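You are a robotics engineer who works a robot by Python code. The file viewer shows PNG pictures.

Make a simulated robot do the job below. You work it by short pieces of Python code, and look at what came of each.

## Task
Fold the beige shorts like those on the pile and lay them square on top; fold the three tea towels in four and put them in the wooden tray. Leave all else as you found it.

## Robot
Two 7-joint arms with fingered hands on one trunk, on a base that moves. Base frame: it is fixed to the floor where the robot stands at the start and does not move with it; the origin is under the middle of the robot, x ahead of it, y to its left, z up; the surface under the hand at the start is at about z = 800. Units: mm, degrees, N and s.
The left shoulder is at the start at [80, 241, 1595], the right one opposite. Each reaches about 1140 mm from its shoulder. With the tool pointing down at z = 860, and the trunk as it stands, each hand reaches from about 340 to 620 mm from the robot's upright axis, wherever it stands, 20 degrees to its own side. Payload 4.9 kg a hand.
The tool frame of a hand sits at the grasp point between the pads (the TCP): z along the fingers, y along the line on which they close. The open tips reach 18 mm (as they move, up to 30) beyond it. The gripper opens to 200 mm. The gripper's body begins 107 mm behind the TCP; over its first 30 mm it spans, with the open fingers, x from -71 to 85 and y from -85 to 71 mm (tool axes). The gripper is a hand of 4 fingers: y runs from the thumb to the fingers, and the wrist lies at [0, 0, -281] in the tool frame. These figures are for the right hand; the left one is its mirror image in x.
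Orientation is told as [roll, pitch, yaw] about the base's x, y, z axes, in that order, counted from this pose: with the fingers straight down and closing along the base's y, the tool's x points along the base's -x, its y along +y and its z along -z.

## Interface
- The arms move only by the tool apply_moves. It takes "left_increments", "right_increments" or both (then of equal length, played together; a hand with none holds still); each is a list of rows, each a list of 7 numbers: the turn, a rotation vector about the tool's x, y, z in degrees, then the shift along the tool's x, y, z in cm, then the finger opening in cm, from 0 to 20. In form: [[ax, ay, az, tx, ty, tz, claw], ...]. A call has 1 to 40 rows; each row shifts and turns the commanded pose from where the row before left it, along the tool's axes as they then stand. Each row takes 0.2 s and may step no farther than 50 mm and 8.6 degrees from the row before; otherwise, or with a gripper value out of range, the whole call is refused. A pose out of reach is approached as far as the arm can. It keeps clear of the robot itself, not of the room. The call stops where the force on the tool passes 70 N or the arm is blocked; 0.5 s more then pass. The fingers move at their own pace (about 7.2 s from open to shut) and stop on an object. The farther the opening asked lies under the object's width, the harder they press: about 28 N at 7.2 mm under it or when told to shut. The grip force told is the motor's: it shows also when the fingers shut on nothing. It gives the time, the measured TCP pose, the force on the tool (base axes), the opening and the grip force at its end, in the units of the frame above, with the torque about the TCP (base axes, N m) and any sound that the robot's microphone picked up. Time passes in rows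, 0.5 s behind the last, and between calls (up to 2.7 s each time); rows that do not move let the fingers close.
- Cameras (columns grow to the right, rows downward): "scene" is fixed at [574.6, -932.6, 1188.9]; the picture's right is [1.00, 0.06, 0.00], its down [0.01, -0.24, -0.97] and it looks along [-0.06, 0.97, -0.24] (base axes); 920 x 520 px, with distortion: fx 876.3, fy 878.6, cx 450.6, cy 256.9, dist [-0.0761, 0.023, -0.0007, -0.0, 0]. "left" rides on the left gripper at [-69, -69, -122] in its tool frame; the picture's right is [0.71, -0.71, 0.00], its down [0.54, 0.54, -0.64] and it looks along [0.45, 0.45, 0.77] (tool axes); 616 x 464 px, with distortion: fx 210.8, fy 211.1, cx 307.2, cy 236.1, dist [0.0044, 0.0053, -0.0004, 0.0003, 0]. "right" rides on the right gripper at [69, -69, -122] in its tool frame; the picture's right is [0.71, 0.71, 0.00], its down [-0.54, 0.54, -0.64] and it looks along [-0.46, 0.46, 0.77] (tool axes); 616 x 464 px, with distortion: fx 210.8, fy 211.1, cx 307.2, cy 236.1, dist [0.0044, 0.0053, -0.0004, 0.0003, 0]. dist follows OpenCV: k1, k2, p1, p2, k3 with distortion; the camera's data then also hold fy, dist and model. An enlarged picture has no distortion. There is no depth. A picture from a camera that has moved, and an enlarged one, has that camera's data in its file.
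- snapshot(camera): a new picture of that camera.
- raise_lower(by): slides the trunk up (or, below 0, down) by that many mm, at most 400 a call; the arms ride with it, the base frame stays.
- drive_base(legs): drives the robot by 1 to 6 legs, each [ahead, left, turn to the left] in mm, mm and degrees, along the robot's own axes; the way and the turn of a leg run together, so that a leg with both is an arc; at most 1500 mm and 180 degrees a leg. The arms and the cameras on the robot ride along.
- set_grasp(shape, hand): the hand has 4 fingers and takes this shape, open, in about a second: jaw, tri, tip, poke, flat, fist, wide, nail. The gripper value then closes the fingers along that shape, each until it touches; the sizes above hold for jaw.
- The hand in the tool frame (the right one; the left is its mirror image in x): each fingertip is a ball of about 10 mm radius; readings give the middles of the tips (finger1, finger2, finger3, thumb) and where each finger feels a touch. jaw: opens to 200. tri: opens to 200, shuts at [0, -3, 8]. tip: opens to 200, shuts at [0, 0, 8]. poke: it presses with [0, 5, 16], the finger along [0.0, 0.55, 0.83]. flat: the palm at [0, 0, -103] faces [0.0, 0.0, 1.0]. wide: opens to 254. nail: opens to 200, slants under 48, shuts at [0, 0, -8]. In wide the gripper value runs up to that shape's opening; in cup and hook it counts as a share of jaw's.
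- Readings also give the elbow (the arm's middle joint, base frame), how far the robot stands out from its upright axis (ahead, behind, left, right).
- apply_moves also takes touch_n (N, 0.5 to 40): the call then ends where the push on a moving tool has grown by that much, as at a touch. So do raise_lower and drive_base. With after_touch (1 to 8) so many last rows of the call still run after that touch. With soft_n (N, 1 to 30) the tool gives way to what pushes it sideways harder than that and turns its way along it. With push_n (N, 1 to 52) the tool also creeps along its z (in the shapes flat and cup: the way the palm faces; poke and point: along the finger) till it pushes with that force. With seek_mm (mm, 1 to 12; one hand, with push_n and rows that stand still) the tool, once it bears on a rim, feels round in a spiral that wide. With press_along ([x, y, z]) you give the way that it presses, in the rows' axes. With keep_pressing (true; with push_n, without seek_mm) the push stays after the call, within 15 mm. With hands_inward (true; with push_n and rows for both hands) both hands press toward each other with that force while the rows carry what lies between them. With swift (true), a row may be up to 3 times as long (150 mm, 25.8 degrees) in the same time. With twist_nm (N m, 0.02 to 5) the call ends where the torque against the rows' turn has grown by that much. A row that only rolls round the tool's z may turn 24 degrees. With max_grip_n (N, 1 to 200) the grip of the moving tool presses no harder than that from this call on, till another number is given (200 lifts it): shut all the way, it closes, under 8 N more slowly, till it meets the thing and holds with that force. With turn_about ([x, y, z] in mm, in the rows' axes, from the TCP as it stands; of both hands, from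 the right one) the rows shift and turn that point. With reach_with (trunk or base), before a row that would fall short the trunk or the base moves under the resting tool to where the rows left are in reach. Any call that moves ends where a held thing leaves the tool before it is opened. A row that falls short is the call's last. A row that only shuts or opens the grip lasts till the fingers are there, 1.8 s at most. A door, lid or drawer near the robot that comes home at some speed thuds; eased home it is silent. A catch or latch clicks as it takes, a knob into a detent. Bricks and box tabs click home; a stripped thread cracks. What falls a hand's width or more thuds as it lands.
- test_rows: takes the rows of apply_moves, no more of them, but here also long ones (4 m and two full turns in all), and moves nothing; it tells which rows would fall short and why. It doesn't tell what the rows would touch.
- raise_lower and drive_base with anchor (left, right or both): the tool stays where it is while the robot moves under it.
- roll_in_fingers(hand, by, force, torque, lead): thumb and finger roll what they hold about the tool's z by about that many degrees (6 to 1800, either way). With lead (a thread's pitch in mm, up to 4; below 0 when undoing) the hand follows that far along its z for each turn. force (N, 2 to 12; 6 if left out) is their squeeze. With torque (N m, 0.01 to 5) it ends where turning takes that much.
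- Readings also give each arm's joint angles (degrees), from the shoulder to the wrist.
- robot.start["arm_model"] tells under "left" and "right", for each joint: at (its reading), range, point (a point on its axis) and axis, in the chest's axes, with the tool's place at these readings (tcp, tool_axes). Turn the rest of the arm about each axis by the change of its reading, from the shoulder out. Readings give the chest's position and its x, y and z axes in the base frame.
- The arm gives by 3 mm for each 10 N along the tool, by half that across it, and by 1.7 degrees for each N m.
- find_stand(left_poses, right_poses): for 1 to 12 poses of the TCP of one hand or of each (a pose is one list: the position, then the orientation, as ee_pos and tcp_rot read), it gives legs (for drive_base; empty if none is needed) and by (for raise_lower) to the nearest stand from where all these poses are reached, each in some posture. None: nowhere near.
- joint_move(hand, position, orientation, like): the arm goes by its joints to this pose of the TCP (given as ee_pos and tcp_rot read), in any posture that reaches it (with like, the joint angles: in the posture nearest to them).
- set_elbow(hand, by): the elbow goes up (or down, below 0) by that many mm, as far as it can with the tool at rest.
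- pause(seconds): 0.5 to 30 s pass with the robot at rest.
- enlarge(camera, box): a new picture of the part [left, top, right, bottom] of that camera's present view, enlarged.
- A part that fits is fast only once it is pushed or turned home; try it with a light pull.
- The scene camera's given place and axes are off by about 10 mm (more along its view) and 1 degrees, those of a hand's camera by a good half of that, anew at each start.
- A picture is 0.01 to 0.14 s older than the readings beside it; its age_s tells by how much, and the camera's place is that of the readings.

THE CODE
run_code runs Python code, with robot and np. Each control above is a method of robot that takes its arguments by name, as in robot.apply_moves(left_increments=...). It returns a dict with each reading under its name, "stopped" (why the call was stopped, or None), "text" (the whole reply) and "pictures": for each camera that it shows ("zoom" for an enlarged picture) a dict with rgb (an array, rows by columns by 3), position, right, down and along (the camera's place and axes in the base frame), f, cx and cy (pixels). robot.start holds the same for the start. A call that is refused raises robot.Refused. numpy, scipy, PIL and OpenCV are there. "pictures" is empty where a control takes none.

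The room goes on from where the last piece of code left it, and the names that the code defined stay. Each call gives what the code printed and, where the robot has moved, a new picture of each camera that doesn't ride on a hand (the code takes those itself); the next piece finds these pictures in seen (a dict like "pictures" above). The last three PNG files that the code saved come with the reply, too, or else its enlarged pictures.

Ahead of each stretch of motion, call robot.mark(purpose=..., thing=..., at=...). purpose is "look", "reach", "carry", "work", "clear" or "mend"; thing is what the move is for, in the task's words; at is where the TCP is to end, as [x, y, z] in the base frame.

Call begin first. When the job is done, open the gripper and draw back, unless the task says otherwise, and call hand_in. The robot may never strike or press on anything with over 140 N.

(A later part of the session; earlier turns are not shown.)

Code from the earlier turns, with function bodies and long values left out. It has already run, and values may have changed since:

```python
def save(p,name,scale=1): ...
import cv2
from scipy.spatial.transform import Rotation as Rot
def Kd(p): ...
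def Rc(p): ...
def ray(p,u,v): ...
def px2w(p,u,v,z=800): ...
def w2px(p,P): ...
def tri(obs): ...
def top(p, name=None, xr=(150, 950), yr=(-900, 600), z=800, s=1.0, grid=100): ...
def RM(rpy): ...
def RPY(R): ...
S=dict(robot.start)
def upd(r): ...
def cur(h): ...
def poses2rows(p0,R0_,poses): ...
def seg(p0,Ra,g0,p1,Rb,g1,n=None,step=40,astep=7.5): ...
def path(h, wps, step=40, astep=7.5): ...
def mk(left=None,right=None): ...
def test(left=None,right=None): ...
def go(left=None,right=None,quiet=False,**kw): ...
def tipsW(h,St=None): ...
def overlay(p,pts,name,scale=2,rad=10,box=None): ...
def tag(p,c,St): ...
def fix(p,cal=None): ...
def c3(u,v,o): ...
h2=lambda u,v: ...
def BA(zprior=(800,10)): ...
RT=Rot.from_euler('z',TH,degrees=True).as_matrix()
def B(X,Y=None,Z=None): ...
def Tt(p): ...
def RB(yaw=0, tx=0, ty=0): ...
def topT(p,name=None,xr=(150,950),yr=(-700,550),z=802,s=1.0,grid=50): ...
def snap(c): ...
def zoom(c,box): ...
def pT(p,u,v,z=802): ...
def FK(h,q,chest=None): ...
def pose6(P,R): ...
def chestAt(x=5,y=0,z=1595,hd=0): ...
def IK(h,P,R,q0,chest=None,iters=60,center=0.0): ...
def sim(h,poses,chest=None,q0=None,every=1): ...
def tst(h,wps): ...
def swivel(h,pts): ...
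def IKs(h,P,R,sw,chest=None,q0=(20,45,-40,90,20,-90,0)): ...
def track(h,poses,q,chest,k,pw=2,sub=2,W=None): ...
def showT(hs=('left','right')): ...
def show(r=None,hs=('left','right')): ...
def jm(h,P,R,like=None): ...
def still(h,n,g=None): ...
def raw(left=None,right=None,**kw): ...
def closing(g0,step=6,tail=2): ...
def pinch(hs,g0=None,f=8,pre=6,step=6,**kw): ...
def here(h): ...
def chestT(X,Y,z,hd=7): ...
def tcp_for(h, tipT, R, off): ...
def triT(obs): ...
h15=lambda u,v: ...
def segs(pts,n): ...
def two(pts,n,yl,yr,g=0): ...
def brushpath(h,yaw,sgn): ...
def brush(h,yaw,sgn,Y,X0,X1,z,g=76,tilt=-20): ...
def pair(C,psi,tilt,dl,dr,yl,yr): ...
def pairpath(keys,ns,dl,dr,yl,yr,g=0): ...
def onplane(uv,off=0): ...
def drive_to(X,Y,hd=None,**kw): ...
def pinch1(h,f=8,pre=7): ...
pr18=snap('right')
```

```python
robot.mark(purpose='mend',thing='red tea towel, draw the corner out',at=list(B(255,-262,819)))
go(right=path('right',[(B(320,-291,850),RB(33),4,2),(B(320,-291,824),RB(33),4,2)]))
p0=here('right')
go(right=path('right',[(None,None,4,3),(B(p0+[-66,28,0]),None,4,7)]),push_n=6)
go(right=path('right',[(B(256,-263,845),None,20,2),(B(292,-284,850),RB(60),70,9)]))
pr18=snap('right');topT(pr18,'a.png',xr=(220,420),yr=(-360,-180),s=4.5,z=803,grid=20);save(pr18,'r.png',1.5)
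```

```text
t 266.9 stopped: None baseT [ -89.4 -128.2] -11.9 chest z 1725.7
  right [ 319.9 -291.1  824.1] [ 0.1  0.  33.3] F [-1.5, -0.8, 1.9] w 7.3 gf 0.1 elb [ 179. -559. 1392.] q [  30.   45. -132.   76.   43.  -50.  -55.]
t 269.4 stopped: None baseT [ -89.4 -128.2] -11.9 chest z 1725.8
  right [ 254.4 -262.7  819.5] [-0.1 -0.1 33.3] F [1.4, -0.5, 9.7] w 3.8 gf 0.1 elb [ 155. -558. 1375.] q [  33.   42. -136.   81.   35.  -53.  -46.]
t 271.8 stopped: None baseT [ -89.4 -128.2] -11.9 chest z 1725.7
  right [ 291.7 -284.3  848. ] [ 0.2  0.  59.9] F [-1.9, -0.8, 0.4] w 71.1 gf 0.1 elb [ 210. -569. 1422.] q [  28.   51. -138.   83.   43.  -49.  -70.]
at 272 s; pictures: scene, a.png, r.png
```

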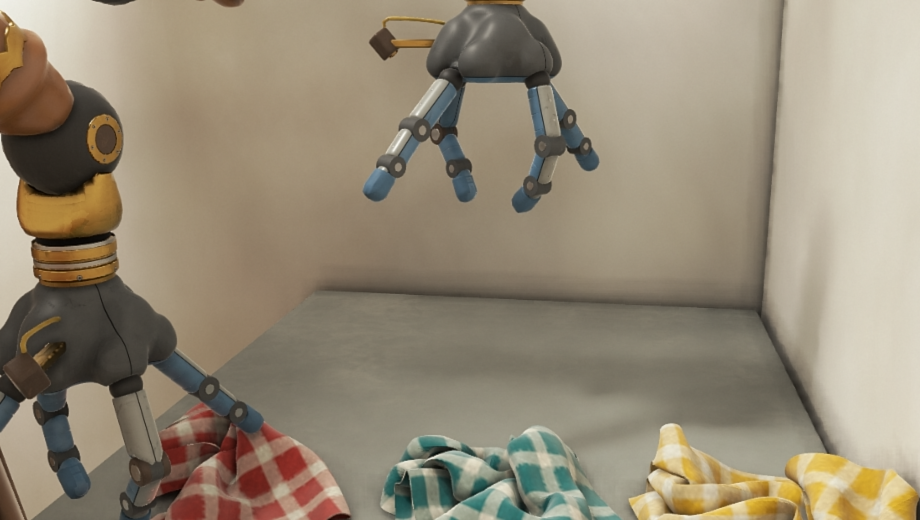

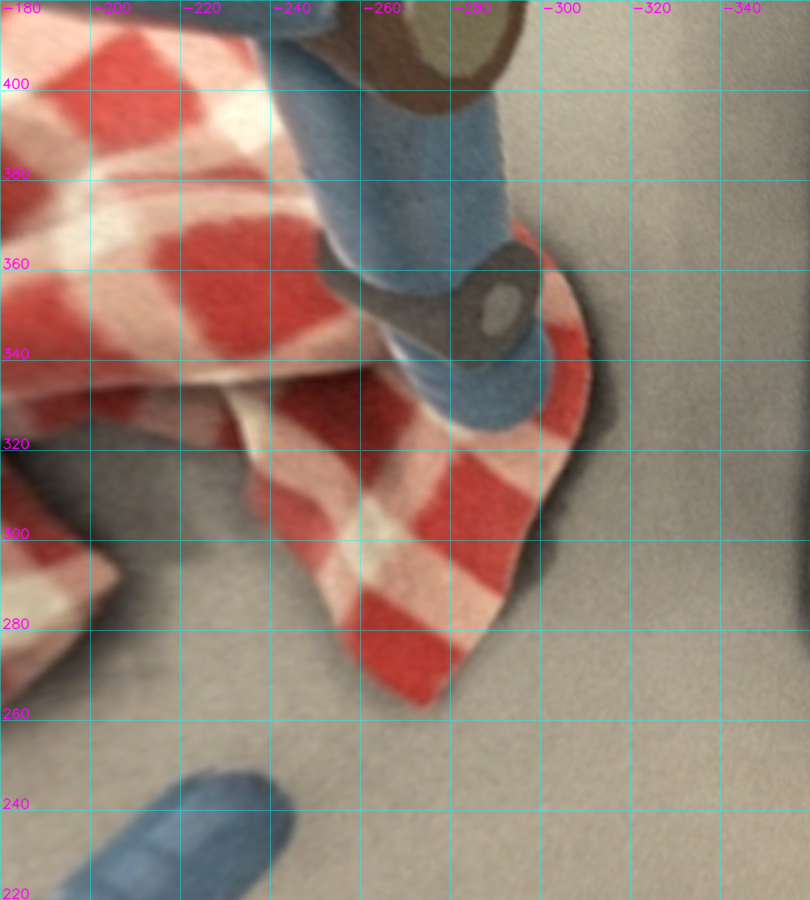

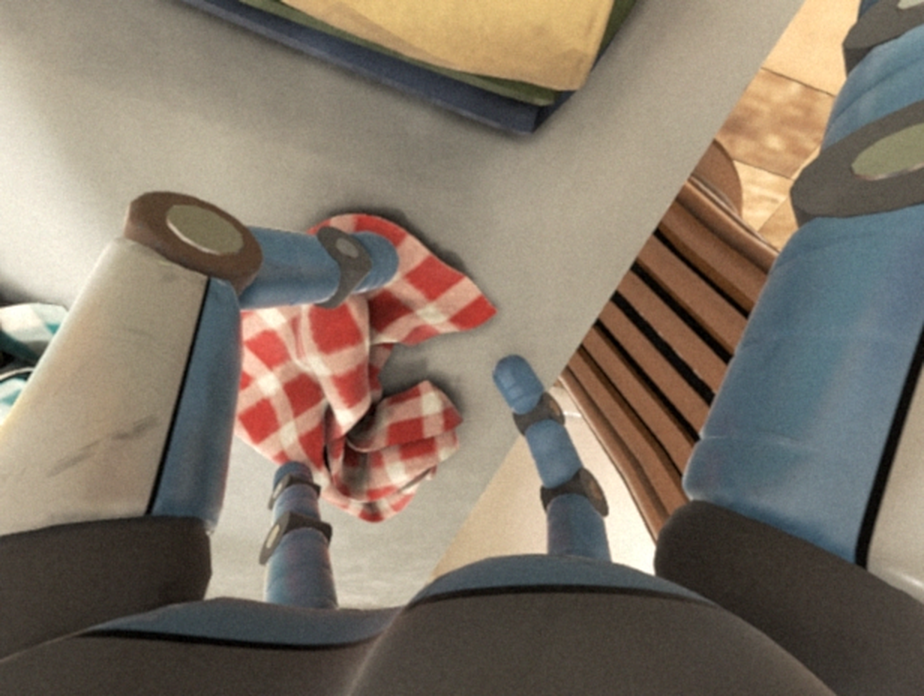

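```python
robot.mark(purpose='mend',thing='red tea towel, pinch the corner strip',at=list(B(321,-269,818)))
go(right=path('right',[(B(318,-270,850),RB(12),68,7),(B(321,-269,826),RB(12),68,2)]))
r=raw(None,still('right',7),push_n=10)
save(zoom('right',[190,110,430,290]),'r0.png',1.5)
r=raw(None,still('right',1)+still('right',2,0),push_n=10);print(S['right_fingertips'])
save(zoom('right',[190,110,430,290]),'r.png',1.5)
```

```text
t 274.0 stopped: None baseT [ -89.5 -128.2] -11.9 chest z 1725.7
  right [ 320.6 -268.6  825.5] [ 0.   0.  12.2] F [-0.4, -0.4, 1.7] w 67.3 gf 0.2 elb [ 145. -546. 1363.] q [  34.   39. -125.   75.   38.  -56.  -39.]
t 275.6 stopped: None baseT [ -89.4 -128.2] -11.9 chest z 1725.8
  right [ 321.2 -269.1  819. ] [-0.2 -0.1 12.3] F [-1.0, -1.5, 9.9] w 68.5 gf 0.0 elb [ 145. -541. 1361.] q [  34.   38. -125.   73.   38.  -56.  -40.]
t 279.7 stopped: None baseT [ -89.5 -128.2] -11.9 chest z 1725.7
  right [ 321.6 -269.7  821.3] [ 0.1 -0.1 12.2] F [-0.8, -2.0, 10.9] w 0.0 gf 28.2 elb [ 144. -543. 1362.] q [  34.   39. -125.   74.   38.  -56.  -40.]
[[127.8, 0.6, 0.1], [-0.1, 13.3, 10.1], [-128.5, 0.7, -0.7], [-0.1, -4.9, 9.8]]
at 280 s; pictures: scene, r0.png, r.png
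```

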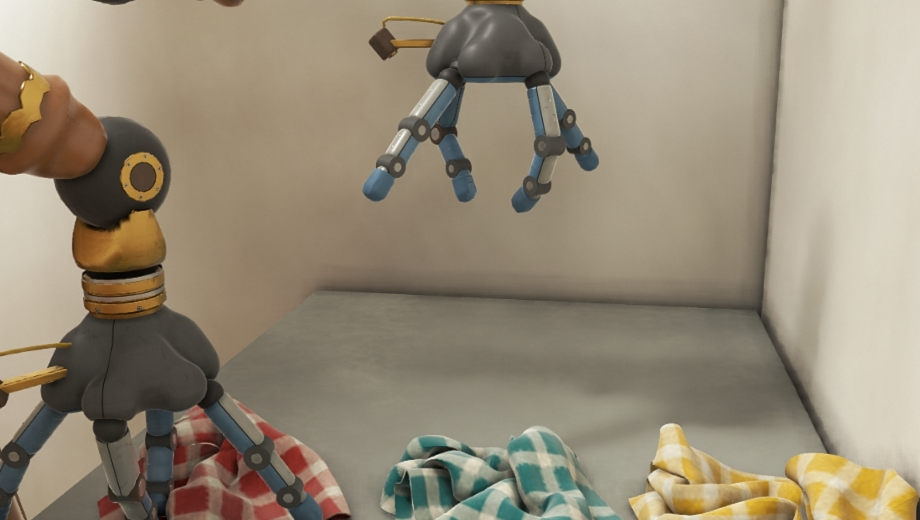

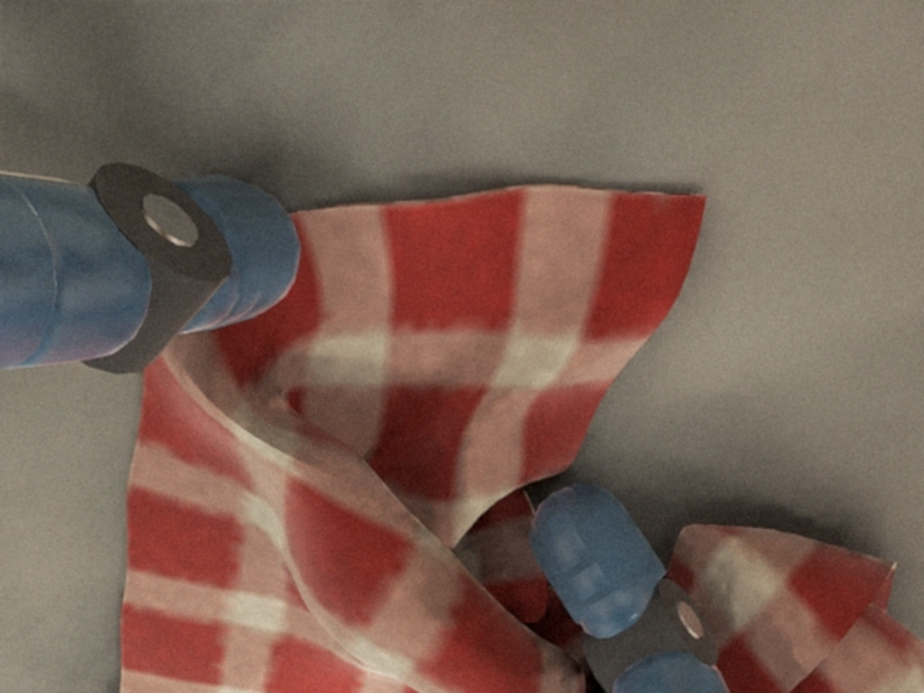

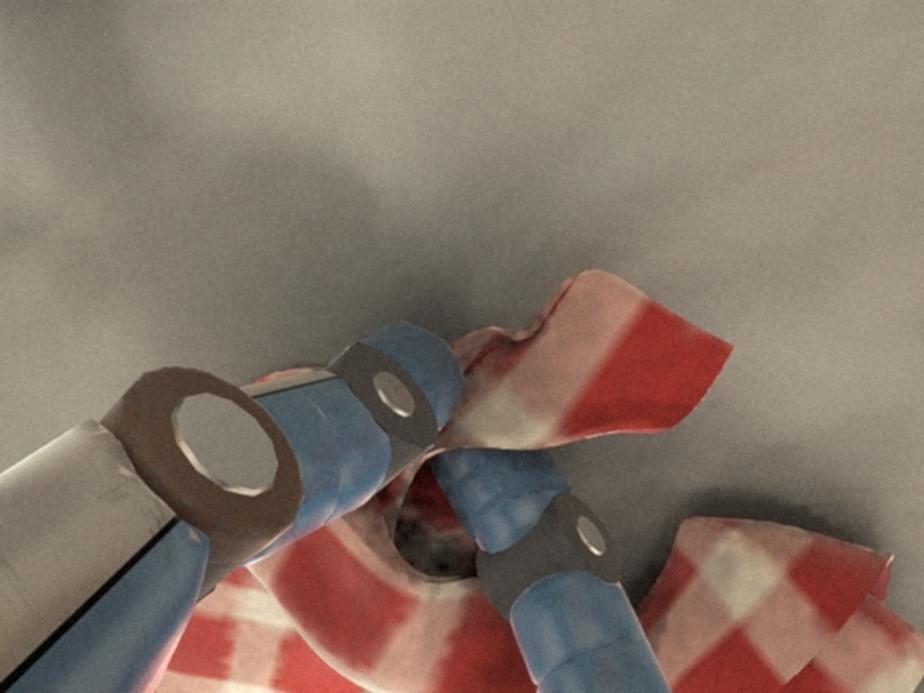

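```python
showT()
pr=snap('right'); save(pr,'r.png',1.5)
ps=snap('scene'); save(ps,'s.png',1.3)
```

```text
t 279.7 stopped: None baseT [ -89.5 -128.2] -11.9 chest z 1725.7
  left [ 560.1   20.9 1049.4] [  -0.1   -0.1 -128. ] F [-0.5, 0.2, 0.4] w 61.2 gf 0.1 elb [ 144.   37. 1293.] q [ -27.   11.   37.   92.   -7. -101.  -37.]
  right [ 321.6 -269.7  821.3] [ 0.1 -0.1 12.2] F [-0.8, -2.0, 10.9] w 0.0 gf 28.2 elb [ 144. -543. 1362.] q [  34.   39. -125.   74.   38.  -56.  -40.]
at 280 s; pictures: r.png, s.png
```

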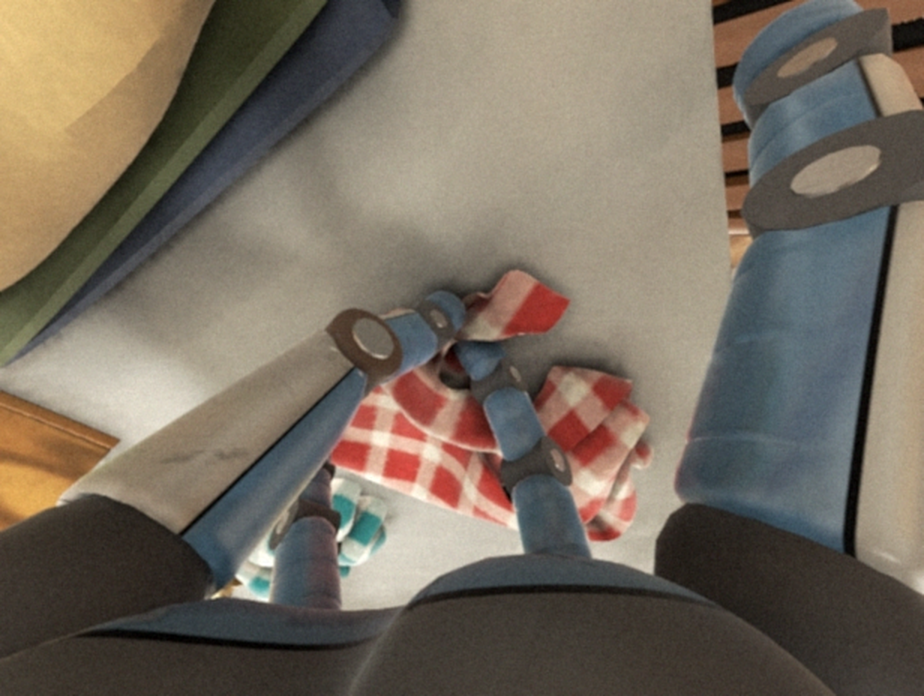

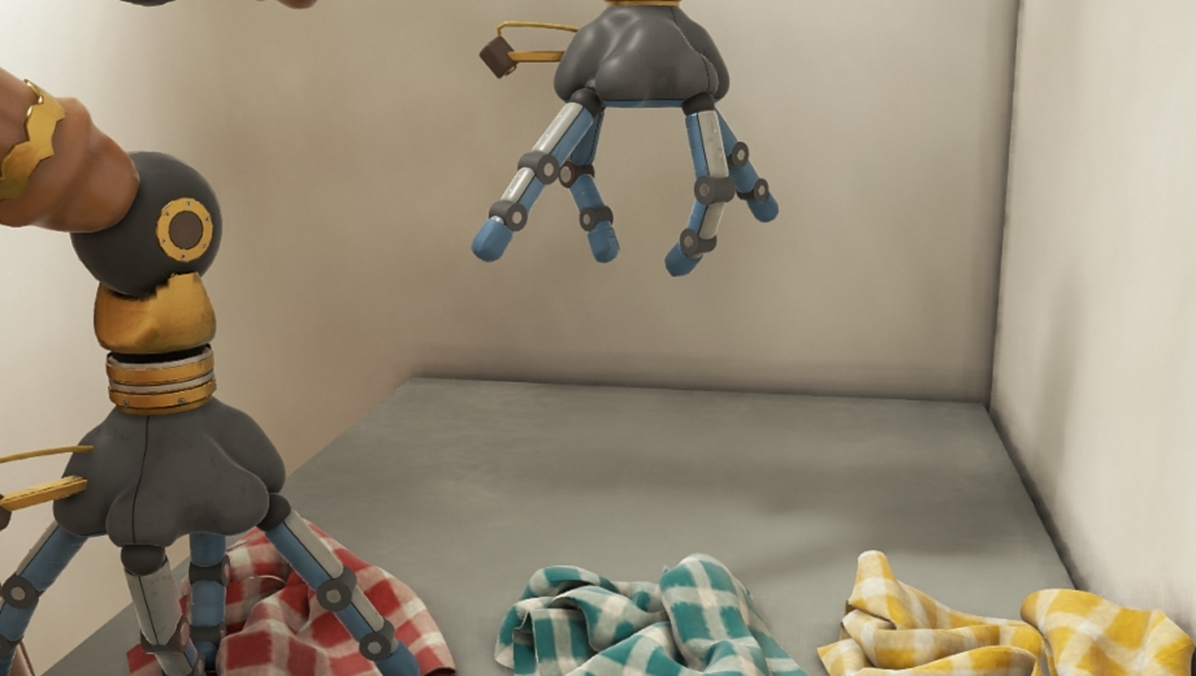

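```python
robot.mark(purpose='carry',thing='red tea towel',at=list(B(325,-262,900)))
go(right=path('right',[(B(322,-269,845),None,0,3),(B(325,-262,900),None,0,3)]),quiet=True);showT(['right'])
pr=snap('right'); save(pr,'r.png',1.5)
ps=snap('scene'); save(ps,'s.png',1.3)
```

```text
t 281.4 stopped: None baseT [ -89.5 -128.2] -11.9 chest z 1725.7
  right [ 323.5 -261.5  896.7] [-0.1 -0.1 12.2] F [-0.4, 1.1, 0.3] w 0.0 gf 28.3 elb [ 153. -580. 1385.] q [  38.   44. -126.   88.   38.  -65.  -36.]
at 282 s; pictures: scene, r.png, s.png
```

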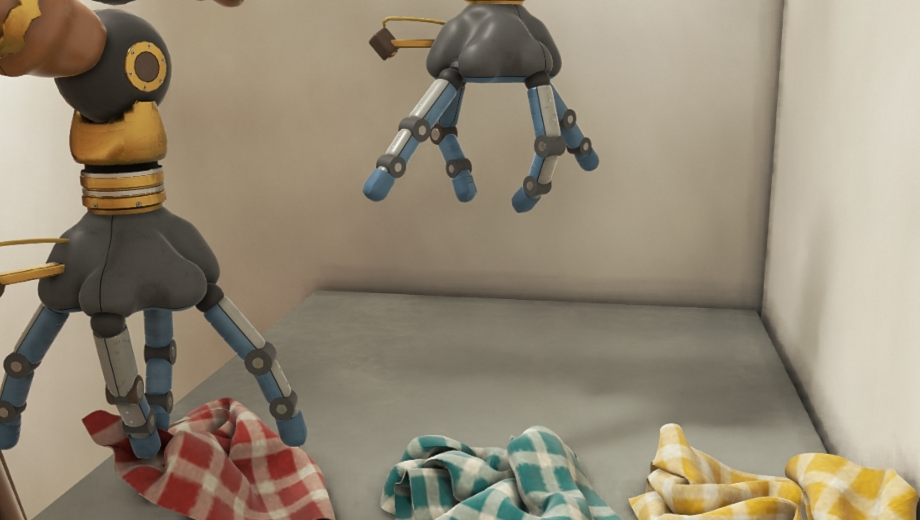

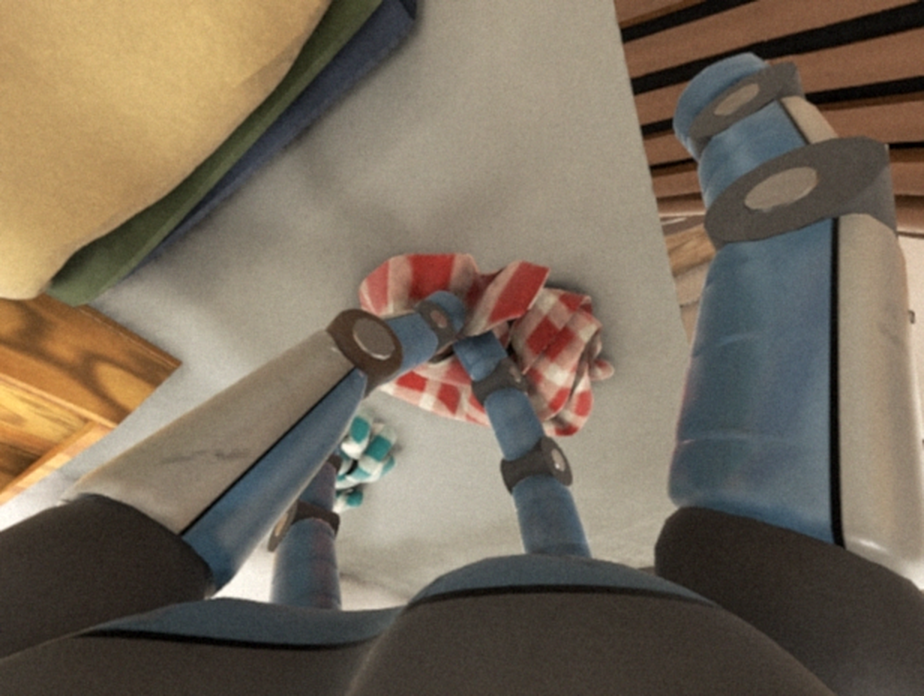

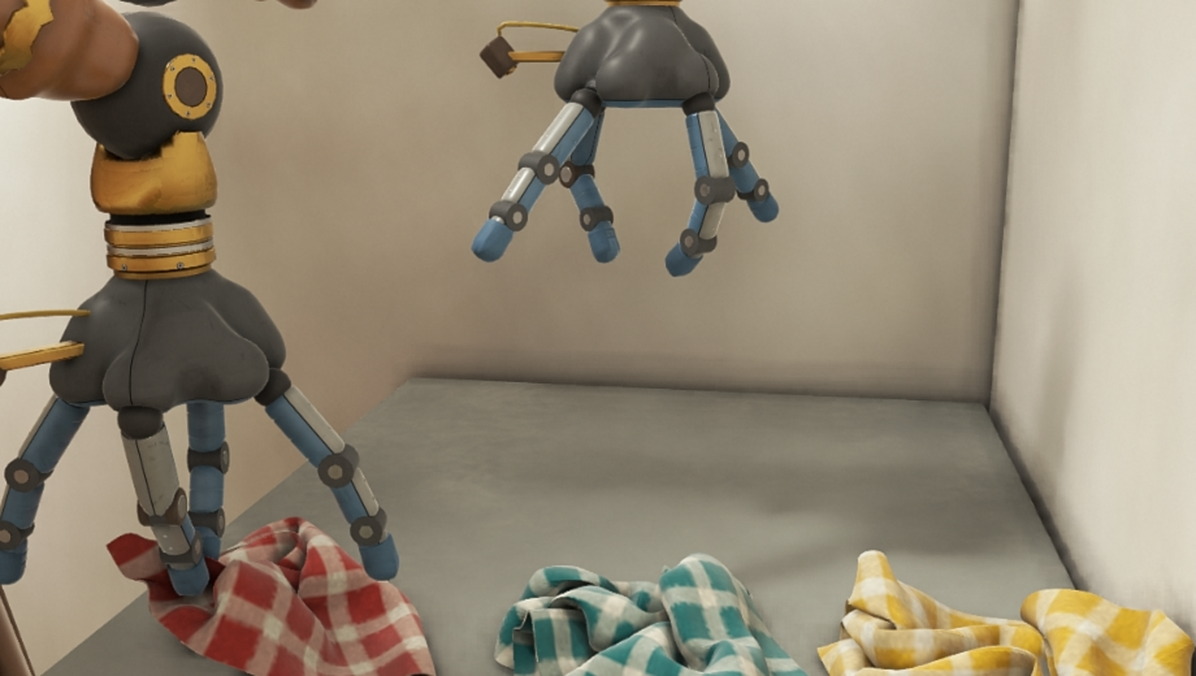

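```python
rp=path('right',[(B(370,-170,1090),RB(45,10),0,7),(B(440,-20,1290),RB(80,25),0,8)])
lp=path('left',[(B(520,280,1080),RB(-128,0),60,11),(None,None,60,4)])
sim('right',rp,every=3);sim('left',lp,every=4)
test(lp,rp)
print(S['chest position'],[k for k in S.keys()])
```

```text
right [ 330. -248.  924.] err 0 0 q [  36.   46. -125.   91.   38.  -67.  -37.] elbT [ 168. -580. 1396.]
right [ 350. -209. 1007.] err 0 0 q [  30.   52. -122.  102.   38.  -73.  -41.] elbT [ 214. -579. 1432.]
right [ 370. -170. 1090.] err 0 0 q [  24.   58. -118.  109.   40.  -78.  -47.] elbT [ 260. -566. 1474.]
right [ 396. -114. 1165.] err 0 0 q [  14.   64. -112.  112.   42.  -84.  -52.] elbT [ 313. -515. 1517.]
right [ 422.  -57. 1240.] err 0 0 q [   5.   71. -106.  112.   45.  -88.  -60.] elbT [ 352. -461. 1569.]
right [ 440.  -20. 1290.] err 0 0 q [  -0.   76. -103.  111.   47.  -89.  -66.] elbT [ 369. -427. 1607.]
left [ 557.   44. 1052.] err 0 0 q [ -26.   11.   38.   93.   -7. -101.  -39.] elbT [ 144.   42. 1292.]
left [ 542.  139. 1063.] err 0 0 q [ -19.    9.   41.   97.   -6. -103.  -49.] elbT [ 138.   63. 1289.]
left [ 527.  233. 1074.] err 0 0 q [ -11.   10.   45.   98.   -8. -105.  -61.] elbT [ 149.   76. 1291.]
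left [ 520.  280. 1080.] err 0 0 q [  -7.   12.   47.   97.   -9. -105.  -68.] elbT [ 162.   82. 1294.]
left [ 520.  280. 1080.] err 0 0 q [  -7.   12.   47.   97.   -9. -105.  -68.] elbT [ 162.   82. 1294.]
every row is in reach
left fingertips at the last pose, as now bent (base frame): [[447.0, 111.0, 1093.0], [579.0, 186.0, 1072.0], [654.0, 317.0, 1093.0], [522.0, 242.0, 1071.0]]
right fingertips at the last pose, as now bent (base frame): [[406.0, -184.0, 1275.0], [427.0, -70.0, 1274.0], [470.0, 37.0, 1292.0], [444.0, -75.0, 1282.0]]
[-99.7, -118.3, 1725.7] ['stopped', 'text', 'time', 'left_ee_pos', 'left_tcp_rot', 'left_contact_force', 'left_wrist_torque', 'left_grip_width', 'left_gripper_force', 'left_shape', 'left_fingertips', 'left_joint angles', 'left_elbow', 'right_ee_pos', 'right_tcp_rot', 'right_contact_force', 'right_wrist_torque', 'right_grip_width', 'right_gripper_force', 'right_shape', 'right_fingertips', 'right_joint angles', 'right_elbow', 'trunk travel left (down, up)', 'robot x, y, heading', 'stands out', 'chest position', 'chest axes', 'pictures', 'arm_model', "right joints allow a turn about the tool's z of", "left joints allow a turn about the tool's z of", 'left_mean force', 'right_mean force', 'stopped in row 4 (left hand)', 'stopped in row 8 (left hand)', 'stopped in row 6 (right hand)', 'right_touch']
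at 282 s; pictures: scene
```

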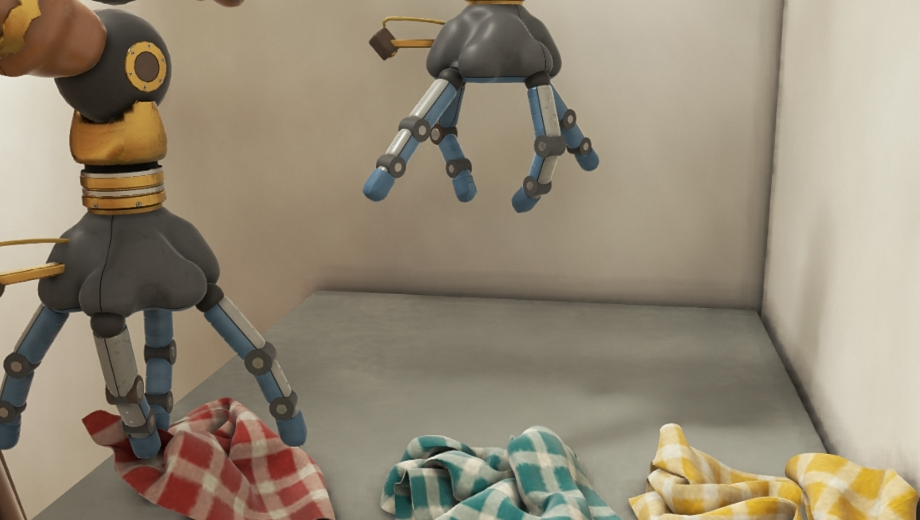

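```python
robot.mark(purpose='carry',thing='red tea towel',at=list(B(430,0,1290)))
rp=path('right',[(B(360,-170,1090),RB(45,10),0,8),(B(430,0,1290),RB(80,25),0,9)])
lp=path('left',[(B(520,300,1080),RB(-128,0),60,12),(None,None,60,5)])
go(lp,rp,quiet=True);showT()
pr=snap('right'); save(pr,'r.png',1.3)
pl=snap('left'); save(pl,'l.png',1.3)
ps=snap('scene'); save(ps,'s.png',1.3)
```

```text
t 286.1 stopped: None baseT [ -89.6 -128.1] -11.9 chest z 1725.4
  left [ 520.5  300.7 1078.7] [   0.3   -0.1 -128.1] F [0.0, -0.4, -0.3] w 61.3 gf 0.0 elb [ 166.   85. 1295.] q [  -5.   13.   48.   97.   -9. -105.  -71.]
  right [ 431.4    1.5 1288.3] [-24.7  -4.   81. ] F [-0.4, 1.2, -0.4] w 0.0 gf 28.2 elb [ 369. -405. 1603.] q [  -3.   75. -103.  110.   47.  -90.  -64.]
at 287 s; pictures: scene, r.png, l.png, s.png
```

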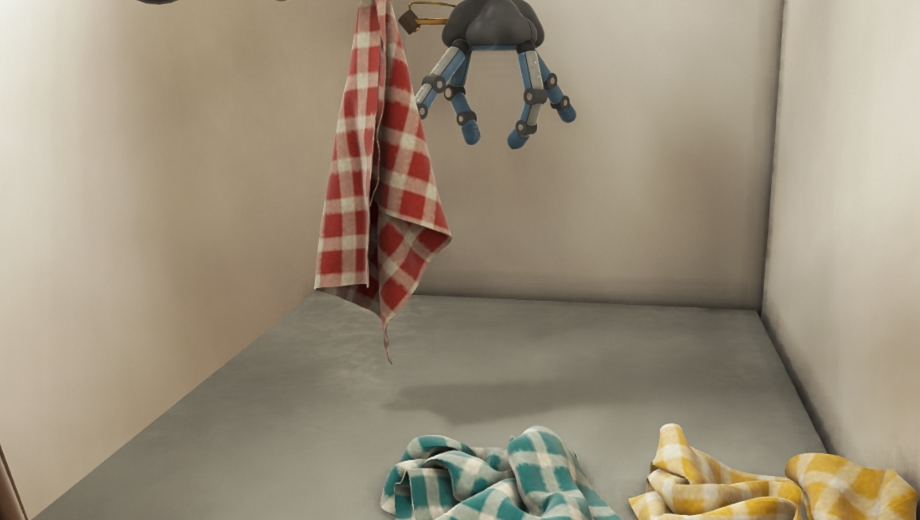

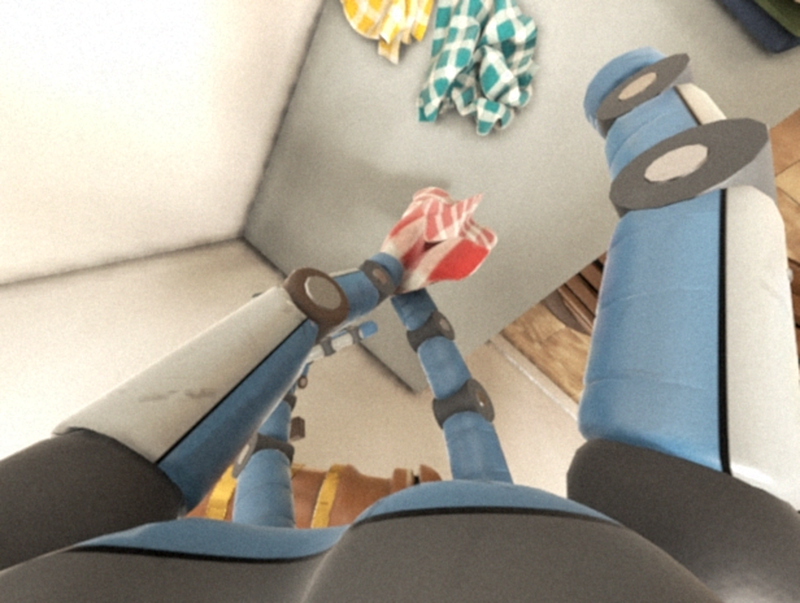

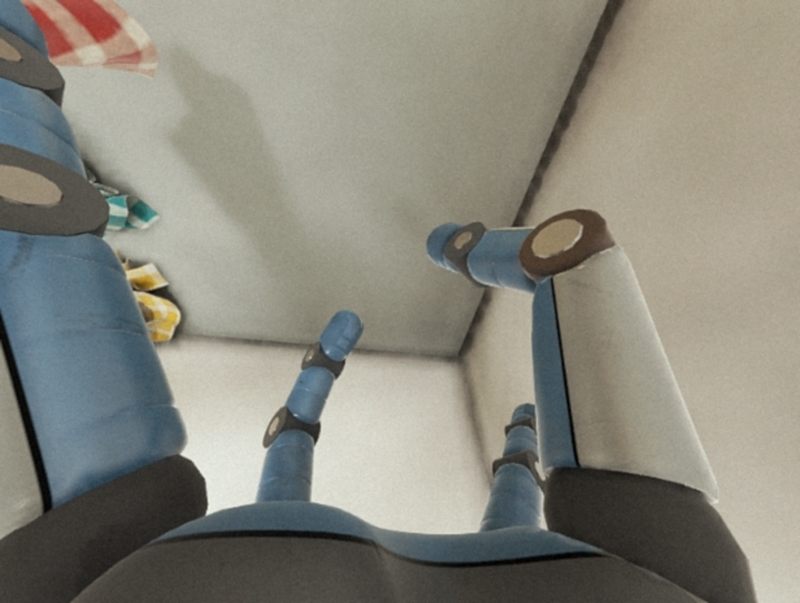

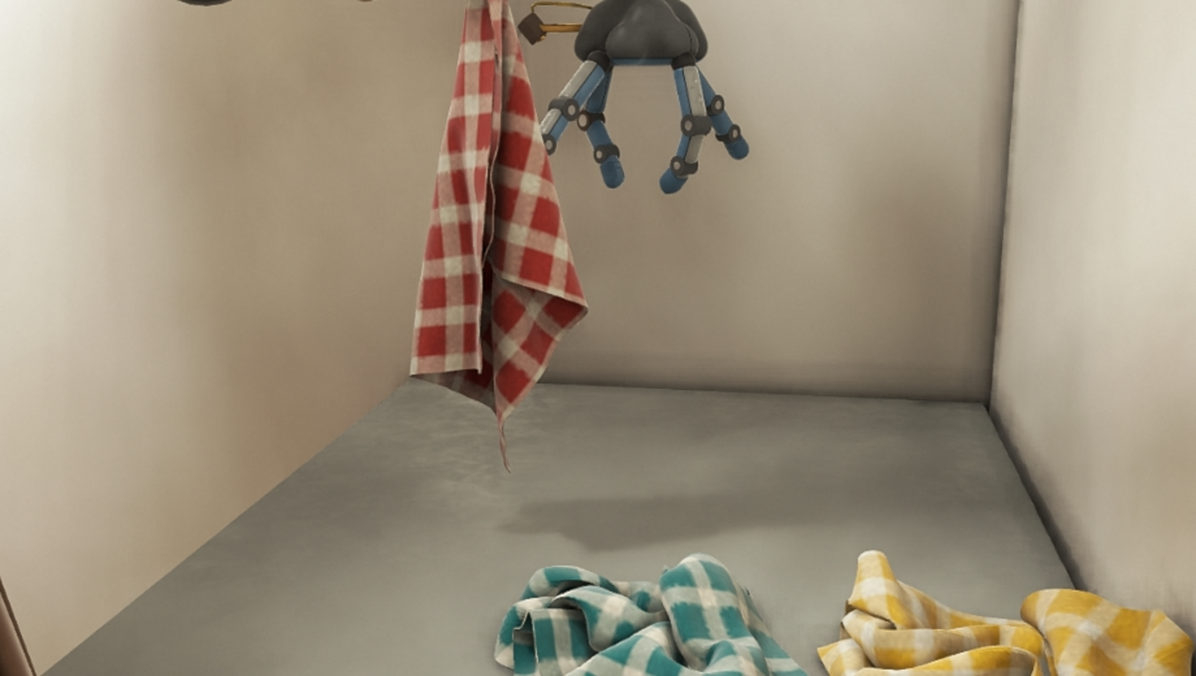

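```python
zs=zoom('scene',[270,130,510,380]);save(zs,'zs.png',1)
zr=zoom('right',[270,120,410,240]);save(zr,'zr.png',1)
zl=zoom('left',[0,0,160,120]);save(zl,'zl.png',1)
print(zs['rgb'].shape,zr['rgb'].shape,zl['rgb'].shape)
def ray(p,u,v):
    q=fix(p);a=Tt(q['position']);b=Tt(px2w(q,u,v,800));d=b-a
    if np.dot(d,Tt(q['along']))<0:d=-d
    return a,d/np.linalg.norm(d)
def atY(p,u,v,Y):
    a,d=ray(p,u,v);return (a+d*(Y-a[1])/d[1]).round()
for uv in [(368,286),(316,289),(451,237),(388,213),(390,363)]:
    print(uv,[atY(ps,*uv,Y) for Y in(-60,0,60)])
```

```text
(518, 920, 3) (462, 616, 3) (462, 616, 3)
Traceback (most recent call last):
  File "code79", line 6, in ray
    q=fix(p);a=Tt(q['position']);b=Tt(px2w(q,u,v,800));d=b-a
                                      ~~~~^^^^^^^^^^^
  File "code2", line 14, in px2w
    r=ray(p,u,v); o=np.array(p['position'],float)
  File "code79", line 6, in ray
    q=fix(p);a=Tt(q['position']);b=Tt(px2w(q,u,v,800));d=b-a
  File "code7", line 12, in fix
    R=Rc(raw); q=dict(raw); q['raw']=raw
RecursionError: maximum recursion depth exceeded
at 290 s; pictures: zs.png, zr.png, zl.png
```

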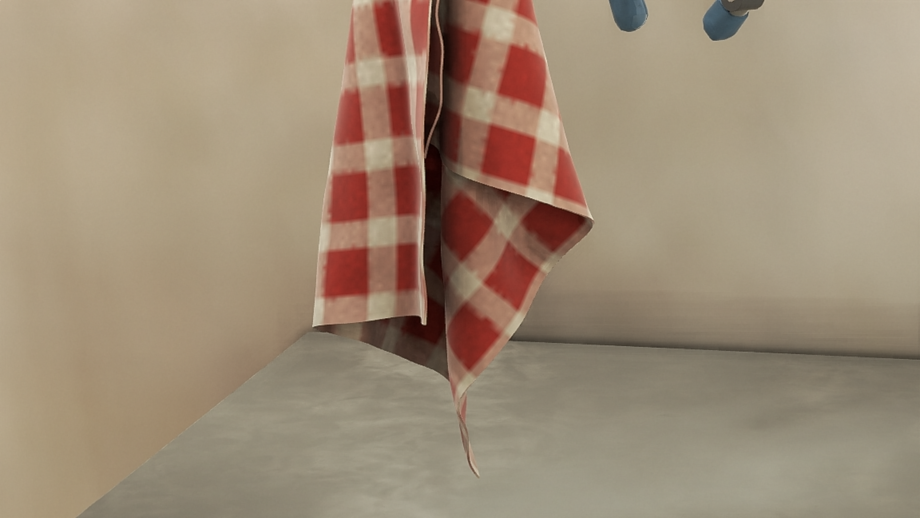

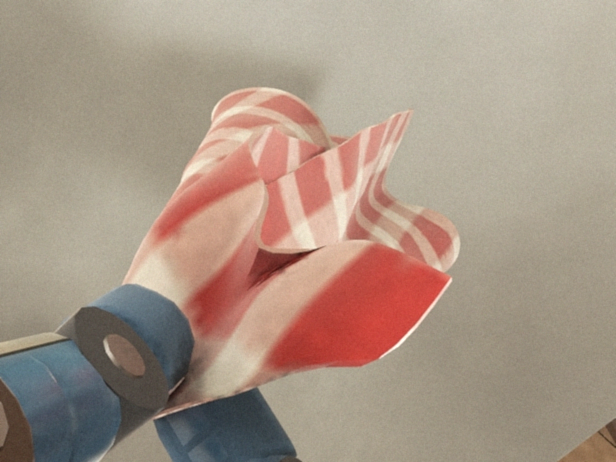

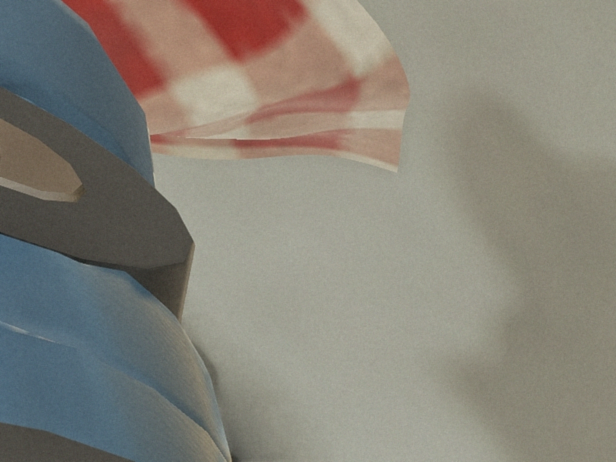

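```python
def ray(p,u,v):
    K,d=Kd(p)
    n=cv2.undistortPoints(np.array([[[u,v]]],float),K,d)[0,0]
    r=Rc(p).T@np.array([n[0],n[1],1.]); return r/np.linalg.norm(r)
def atY(p,u,v,Y):
    q=fix(p);a=Tt(q['position']);d=Tt(ray(q,u,v));return (a+d*(Y-a[1])/d[1]).round()
def prj(p,PT): return w2px(fix(p),B(PT)).round(1)
for uv in [(368,286),(316,289),(451,237),(388,213),(390,363)]:
    print(uv,[atY(ps,*uv,Y) for Y in(-60,0,60)])
print('D',triT([(zs,425,324),(zr,412,111)]))
print('fold L',triT([(zs,315,326),(zr,459,248)]))
print('fold R',triT([(zs,593,220),(zr,222,97)]))
print('bottom',triT([(zs,478,477),(zl,398,171)]))
print('bottom2',triT([(zs,458,400),(zl,409,95)]))
for Y in(-60,-30,0,30): print(Y,prj(zr,atY(zs,452,174,Y)),prj(zr,atY(zs,426,157,Y)))
z2=zoom('scene',[330,0,450,230]);save(z2,'z2.png',1.5)
z3=zoom('scene',[340,170,440,300]);save(z3,'z3.png',1.5)
```

```text
(368, 286) [array([451., -60., 965.]), array([433.,   0., 948.]), array([416.,  60., 931.])]
(316, 289) [array([399., -60., 960.]), array([377.,   0., 942.]), array([355.,  60., 925.])]
(451, 237) [array([ 532.,  -60., 1016.]), array([ 521.,    0., 1003.]), array([509.,  60., 989.])]
(388, 213) [array([ 473.,  -60., 1037.]), array([ 457.,    0., 1025.]), array([ 441.,   60., 1013.])]
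(390, 363) [array([471., -60., 889.]), array([455.,   0., 866.]), array([438.,  60., 843.])]
D (array([446., -29., 956.]), array([0.5, 0.5]))
fold L (array([379.,   6., 942.]), array([0.2, 0.2]))
fold R (array([520.,  19., 999.]), array([0.6, 0.6]))
bottom (array([449.,  47., 851.]), array([2.1, 2.1]))
bottom2 (array([430.,  80., 882.]), array([2.3, 2.3]))
-60 [401.3  13.4] [421.7  33. ]
-30 [368.   91.8] [386.3 111.6]
0 [336.9 159.8] [355.1 181.2]
30 [309.1 220.5] [325.8 241.8]
at 290 s; pictures: z2.png, z3.png
```

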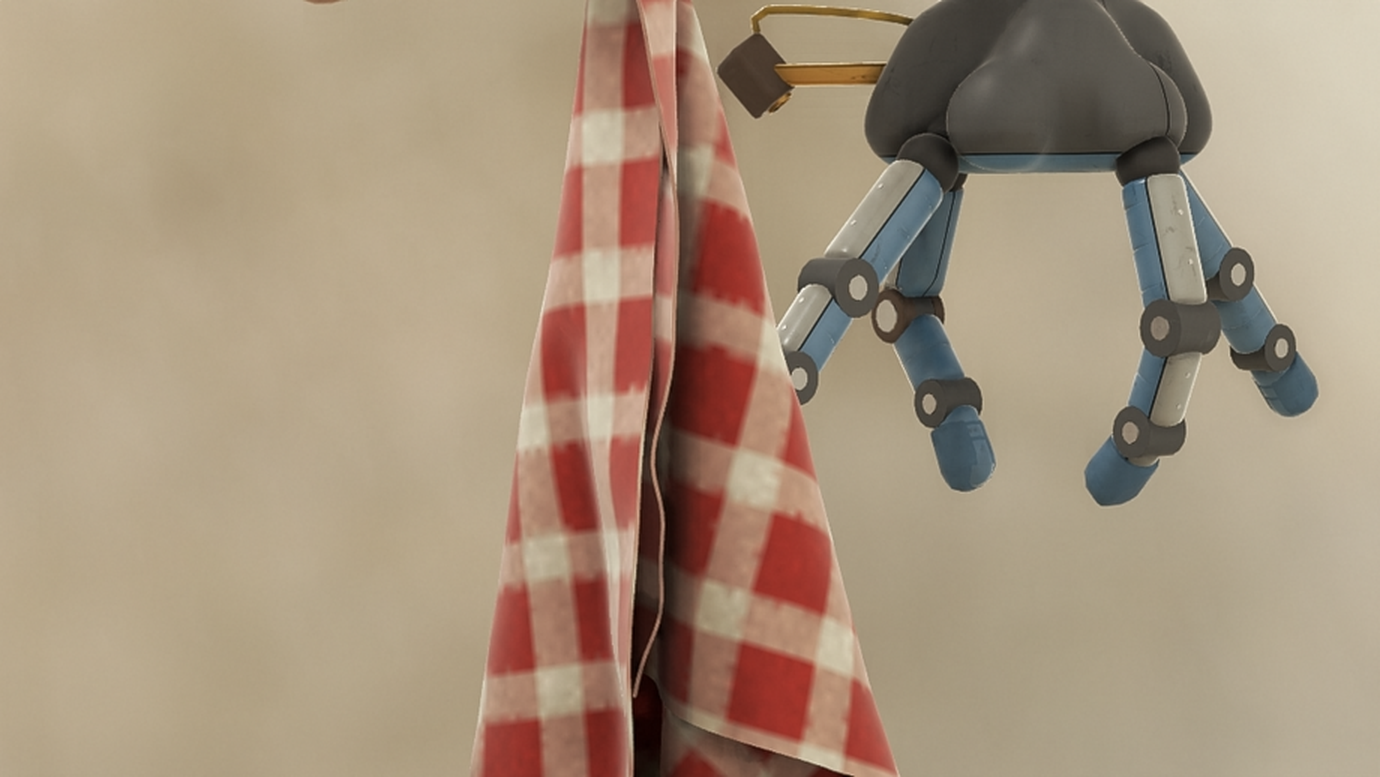

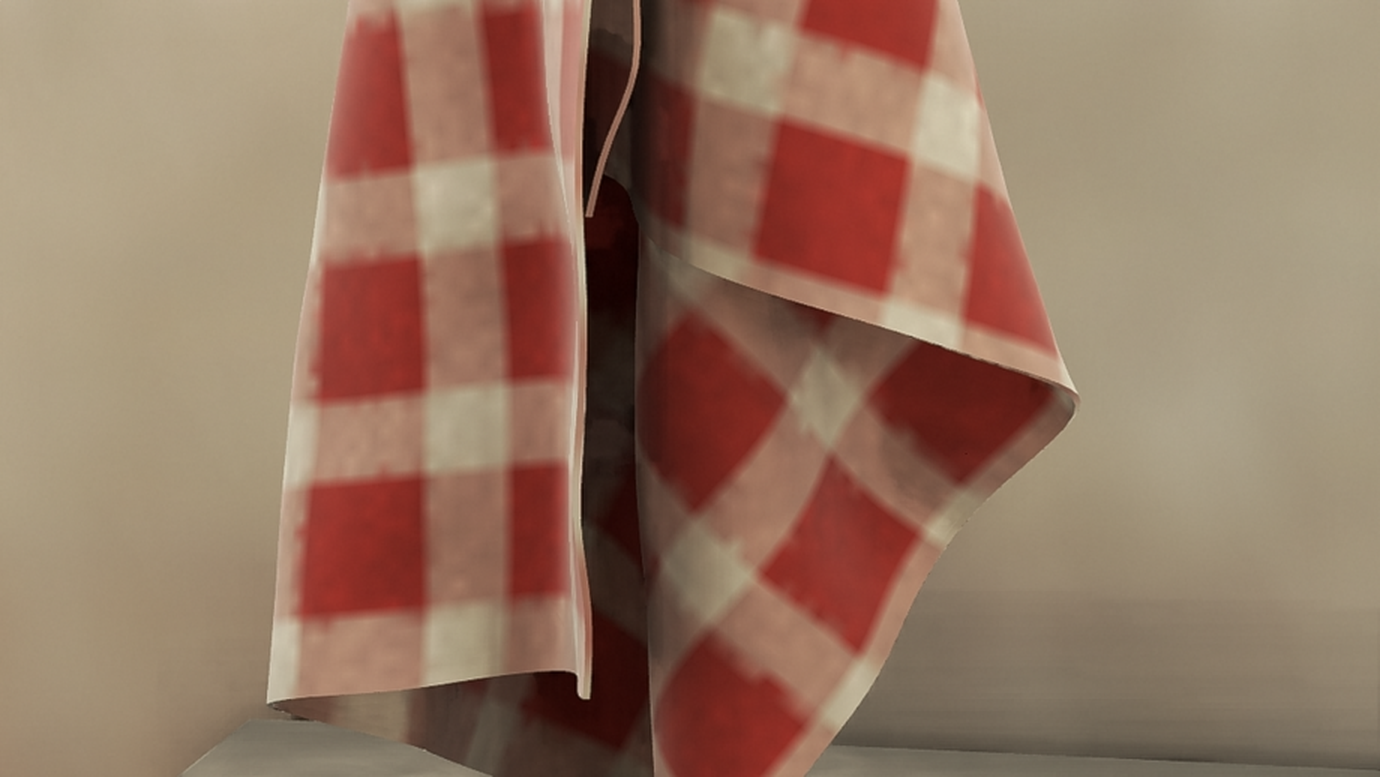

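```python
print(S['stands out'])
def RH(al,pitch=0,xdown=True):
    # left hand pointing along table azimuth al, pitched down by pitch; tool x down
    a=np.radians(al);p=np.radians(pitch)
    z=np.array([np.cos(a)*np.cos(p),np.sin(a)*np.cos(p),-np.sin(p)]);y=np.array([-np.sin(a),np.cos(a),0])*(1 if xdown else -1)
    x=np.cross(y,z);return RT@np.stack([x,y,z],1)
print(RT.T@RH(-45))
for al in(-20,-45,-70):
    print('al',al)
    d=np.array([np.cos(np.radians(al)),np.sin(np.radians(al)),0])
    D=np.array([480,0,1100])-30*d
    lp=path('left',[(B(D-100*d),RH(al),60,16),(B(D),RH(al),60,4)])
    q=sim('left',lp,every=5)
for yw in(-25,-50):
    rp=path('right',[(B(480,0,1430),RB(yw,45),0,20)])
    sim('right',rp,every=5)
```

```text
[600.0, 300.0, 690.0, 320.0]
[[ 0.   0.7  0.7]
 [ 0.   0.7 -0.7]
 [-1.   0.   0. ]]
al -20
left [ 510.  285. 1080.] err 0 0 q [  -6.   11.   50.   98.   -3. -107.  -66.] elbT [ 158.   89. 1292.]
left [ 460.  205. 1087.] err 0 0 q [-12.  -9.  55. 105.  46. -96. -30.] elbT [   9.  145. 1279.]
left [ 409.  125. 1093.] err 0 0 q [  6. -30.  29. 106.  83. -62. -22.] elbT [-148.  134. 1318.]
left [ 358.   44. 1100.] err 0 0 q [ 31. -40.   3.  98. 122. -52. -43.] elbT [-204.   11. 1357.]
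left [ 452.   10. 1100.] err 0 0 q [ 32. -32.  -5.  95. 120. -43. -42.] elbT [-150.   20. 1325.]
al -45
left [ 512.  288. 1080.] err 0 0 q [  -5.   13.   50.   96.   -5. -107.  -68.] elbT [ 169.   88. 1295.]
left [ 471.  222. 1087.] err 0 0 q [   6.    5.   46.   97.   32. -112.  -43.] elbT [ 107.  117. 1281.]
left [ 429.  157. 1093.] err 0 0 q [  6. -11.  43.  95.  71. -97. -24.] elbT [ -13.  128. 1280.]
left [ 388.   92. 1100.] err 0 0 q [ 17. -25.  24.  89. 106. -78. -24.] elbT [-115.   96. 1303.]
left [ 459.   21. 1100.] err 0 0 q [ 17. -21.  14.  88. 105. -67. -24.] elbT [ -84.   93. 1293.]
al -70
left [ 515.  290. 1080.] err 0 0 q [  -4.   14.   49.   95.   -7. -108.  -69.] elbT [ 179.   87. 1298.]
left [ 489.  234. 1087.] err 0 0 q [  -9.   49.  103.   88.  -41. -112.  -96.] elbT [ 365.   14. 1426.]
left [ 462.  178. 1093.] err 0 0 q [  12.   64.  131.   79.  -65. -112. -102.] elbT [ 431.  126. 1506.]
left [ 436.  122. 1100.] err 65 12 q [  23.   57.  141.   61.  -66. -112.  -85.] elbT [ 386.  191. 1455.]
left [ 470.   28. 1100.] err 88 5 q [  17.   48.  141.   43.  -49. -112.  -74.] elbT [ 345.  146. 1399.]
right [ 434.    1. 1295.] err 0 0 q [  -2.   74. -102.  111.   46.  -90.  -61.] elbT [ 369. -410. 1598.]
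right [ 446.    1. 1331.] err 0 0 q [  1.  70. -97. 115.  38. -95. -39.] elbT [ 357. -430. 1568.]
right [ 458.    1. 1366.] err 0 0 q [   2.   65.  -91.  118.   30. -101.  -19.] elbT [ 343. -431. 1535.]
right [ 470.    0. 1402.] err 0 0 q [  -0.   60.  -85.  118.   21. -108.    1.] elbT [ 329. -413. 1505.]
right [ 480.   -0. 1430.] err 0 0 q [  -3.   61.  -83.  118.   18. -112.   21.] elbT [ 335. -395. 1513.]
right [ 434.    1. 1295.] err 0 0 q [  -2.   74. -101.  111.   46.  -90.  -60.] elbT [ 369. -412. 1596.]
right [ 446.    1. 1331.] err 0 0 q [  2.  68. -95. 115.  37. -95. -34.] elbT [ 350. -436. 1553.]
right [ 458.    1. 1366.] err 0 0 q [   3.   61.  -89.  118.   26. -101.   -9.] elbT [ 328. -435. 1507.]
right [ 470.    0. 1402.] err 0 0 q [  -1.   54.  -81.  119.   15. -109.   15.] elbT [ 306. -408. 1468.]
right [ 480.   -0. 1430.] err 0 0 q [  -4.   58.  -81.  118.   16. -113.   43.] elbT [ 326. -391. 1497.]
at 290 s; pictures: none, as the robot has not moved
```

```python
def handpts(h,P,R,g):
    sx=1 if h=='right' else -1
    loc=np.array([[146,0,-12],[-146,0,-12],[0,g/2+10,8],[0,-g/2-10,8],[0,88,-60],[0,-88,-60],[sx*80,-80,-125],[0,0,-281]],float)
    return Tt(np.array(P)+loc@R.T)
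rp=path('right',[(B(490,0,1385),RB(-25,45),0,20)])
lp=path('left',[(B(400,250,1075),Rot.from_matrix(cur('left')[1]).as_matrix()@Rot.from_rotvec(Rot.from_matrix(cur('left')[1].T@RH(-22)).as_rotvec()*0.45).as_matrix(),60,9),(B(345,45,1068),RH(-22),60,11)])
for i in range(0,20,2):
    hp=handpts('left',lp[i][0],lp[i][1],60);c=Tt(rp[i][0])
    print(i,np.hypot(hp[:,0]-c[0]-15,hp[:,1]-c[1]).round(),hp[:,1].max().round(),hp[:,2].min().round())
sim('left',lp,every=4);sim('right',rp,every=5)
r=test(lp,rp)
```

```text
0 [438. 176. 286. 316. 281. 348. 289. 322.] 417.0 1067.0
2 [423. 163. 271. 297. 279. 339. 292. 352.] 415.0 1062.0
4 [408. 157. 260. 281. 281. 331. 298. 385.] 407.0 1042.0
6 [393. 160. 254. 269. 287. 326. 308. 419.] 402.0 1020.0
8 [377. 170. 252. 261. 297. 324. 321. 453.] 414.0 998.0
10 [334. 156. 226. 227. 283. 294. 307. 453.] 390.0 977.0
12 [289. 149. 202. 198. 269. 269. 297. 452.] 355.0 958.0
14 [247. 150. 182. 177. 256. 252. 292. 449.] 309.0 943.0
16 [210. 157. 167. 165. 245. 244. 293. 446.] 252.0 931.0
18 [185. 170. 159. 164. 237. 245. 301. 445.] 186.0 924.0
left [ 507.  295. 1078.] err 0 0 q [  -5.   12.   50.   98.   -4. -106.  -68.] elbT [ 160.   91. 1292.]
left [ 454.  273. 1077.] err 0 0 q [  -8.    2.   60.  102.   24. -108.  -51.] elbT [  88.  115. 1279.]
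left [ 400.  250. 1075.] err 0 0 q [ -3. -13.  55. 102.  56. -96. -34.] elbT [ -30.  148. 1284.]
left [ 380.  175. 1072.] err 0 0 q [ 10. -26.  36. 101.  80. -76. -28.] elbT [-123.  124. 1307.]
left [ 360.  101. 1070.] err 0 0 q [ 24. -34.  17.  97. 102. -62. -34.] elbT [-174.   63. 1331.]
left [ 345.   45. 1068.] err 0 0 q [ 36. -38.   4.  91. 119. -60. -44.] elbT [-183.   -1. 1347.]
right [ 434.    1. 1293.] err 0 0 q [  -2.   74. -102.  111.   46.  -90.  -61.] elbT [ 369. -410. 1597.]
right [ 449.    1. 1317.] err 0 0 q [  1.  69. -98. 114.  37. -94. -39.] elbT [ 355. -431. 1562.]
right [ 464.    1. 1341.] err 0 0 q [  2.  63. -93. 116.  28. -98. -19.] elbT [ 337. -434. 1523.]
right [ 478.    0. 1366.] err 0 0 q [   1.   58.  -88.  116.   18. -104.    0.] elbT [ 318. -419. 1487.]
right [ 490.    0. 1385.] err 0 0 q [  -2.   54.  -83.  115.   10. -109.   15.] elbT [ 305. -397. 1465.]
every row is in reach
left fingertips at the last pose, as now bent (base frame): [[336.0, 8.0, 1214.0], [374.0, 33.0, 1068.0], [336.0, 9.0, 922.0], [335.0, -37.0, 1068.0]]
right fingertips at the last pose, as now bent (base frame): [[424.0, -4.0, 1308.0], [499.0, -51.0, 1384.0], [557.0, -119.0, 1456.0], [491.0, -66.0, 1378.0]]
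at 290 s; pictures: scene
```

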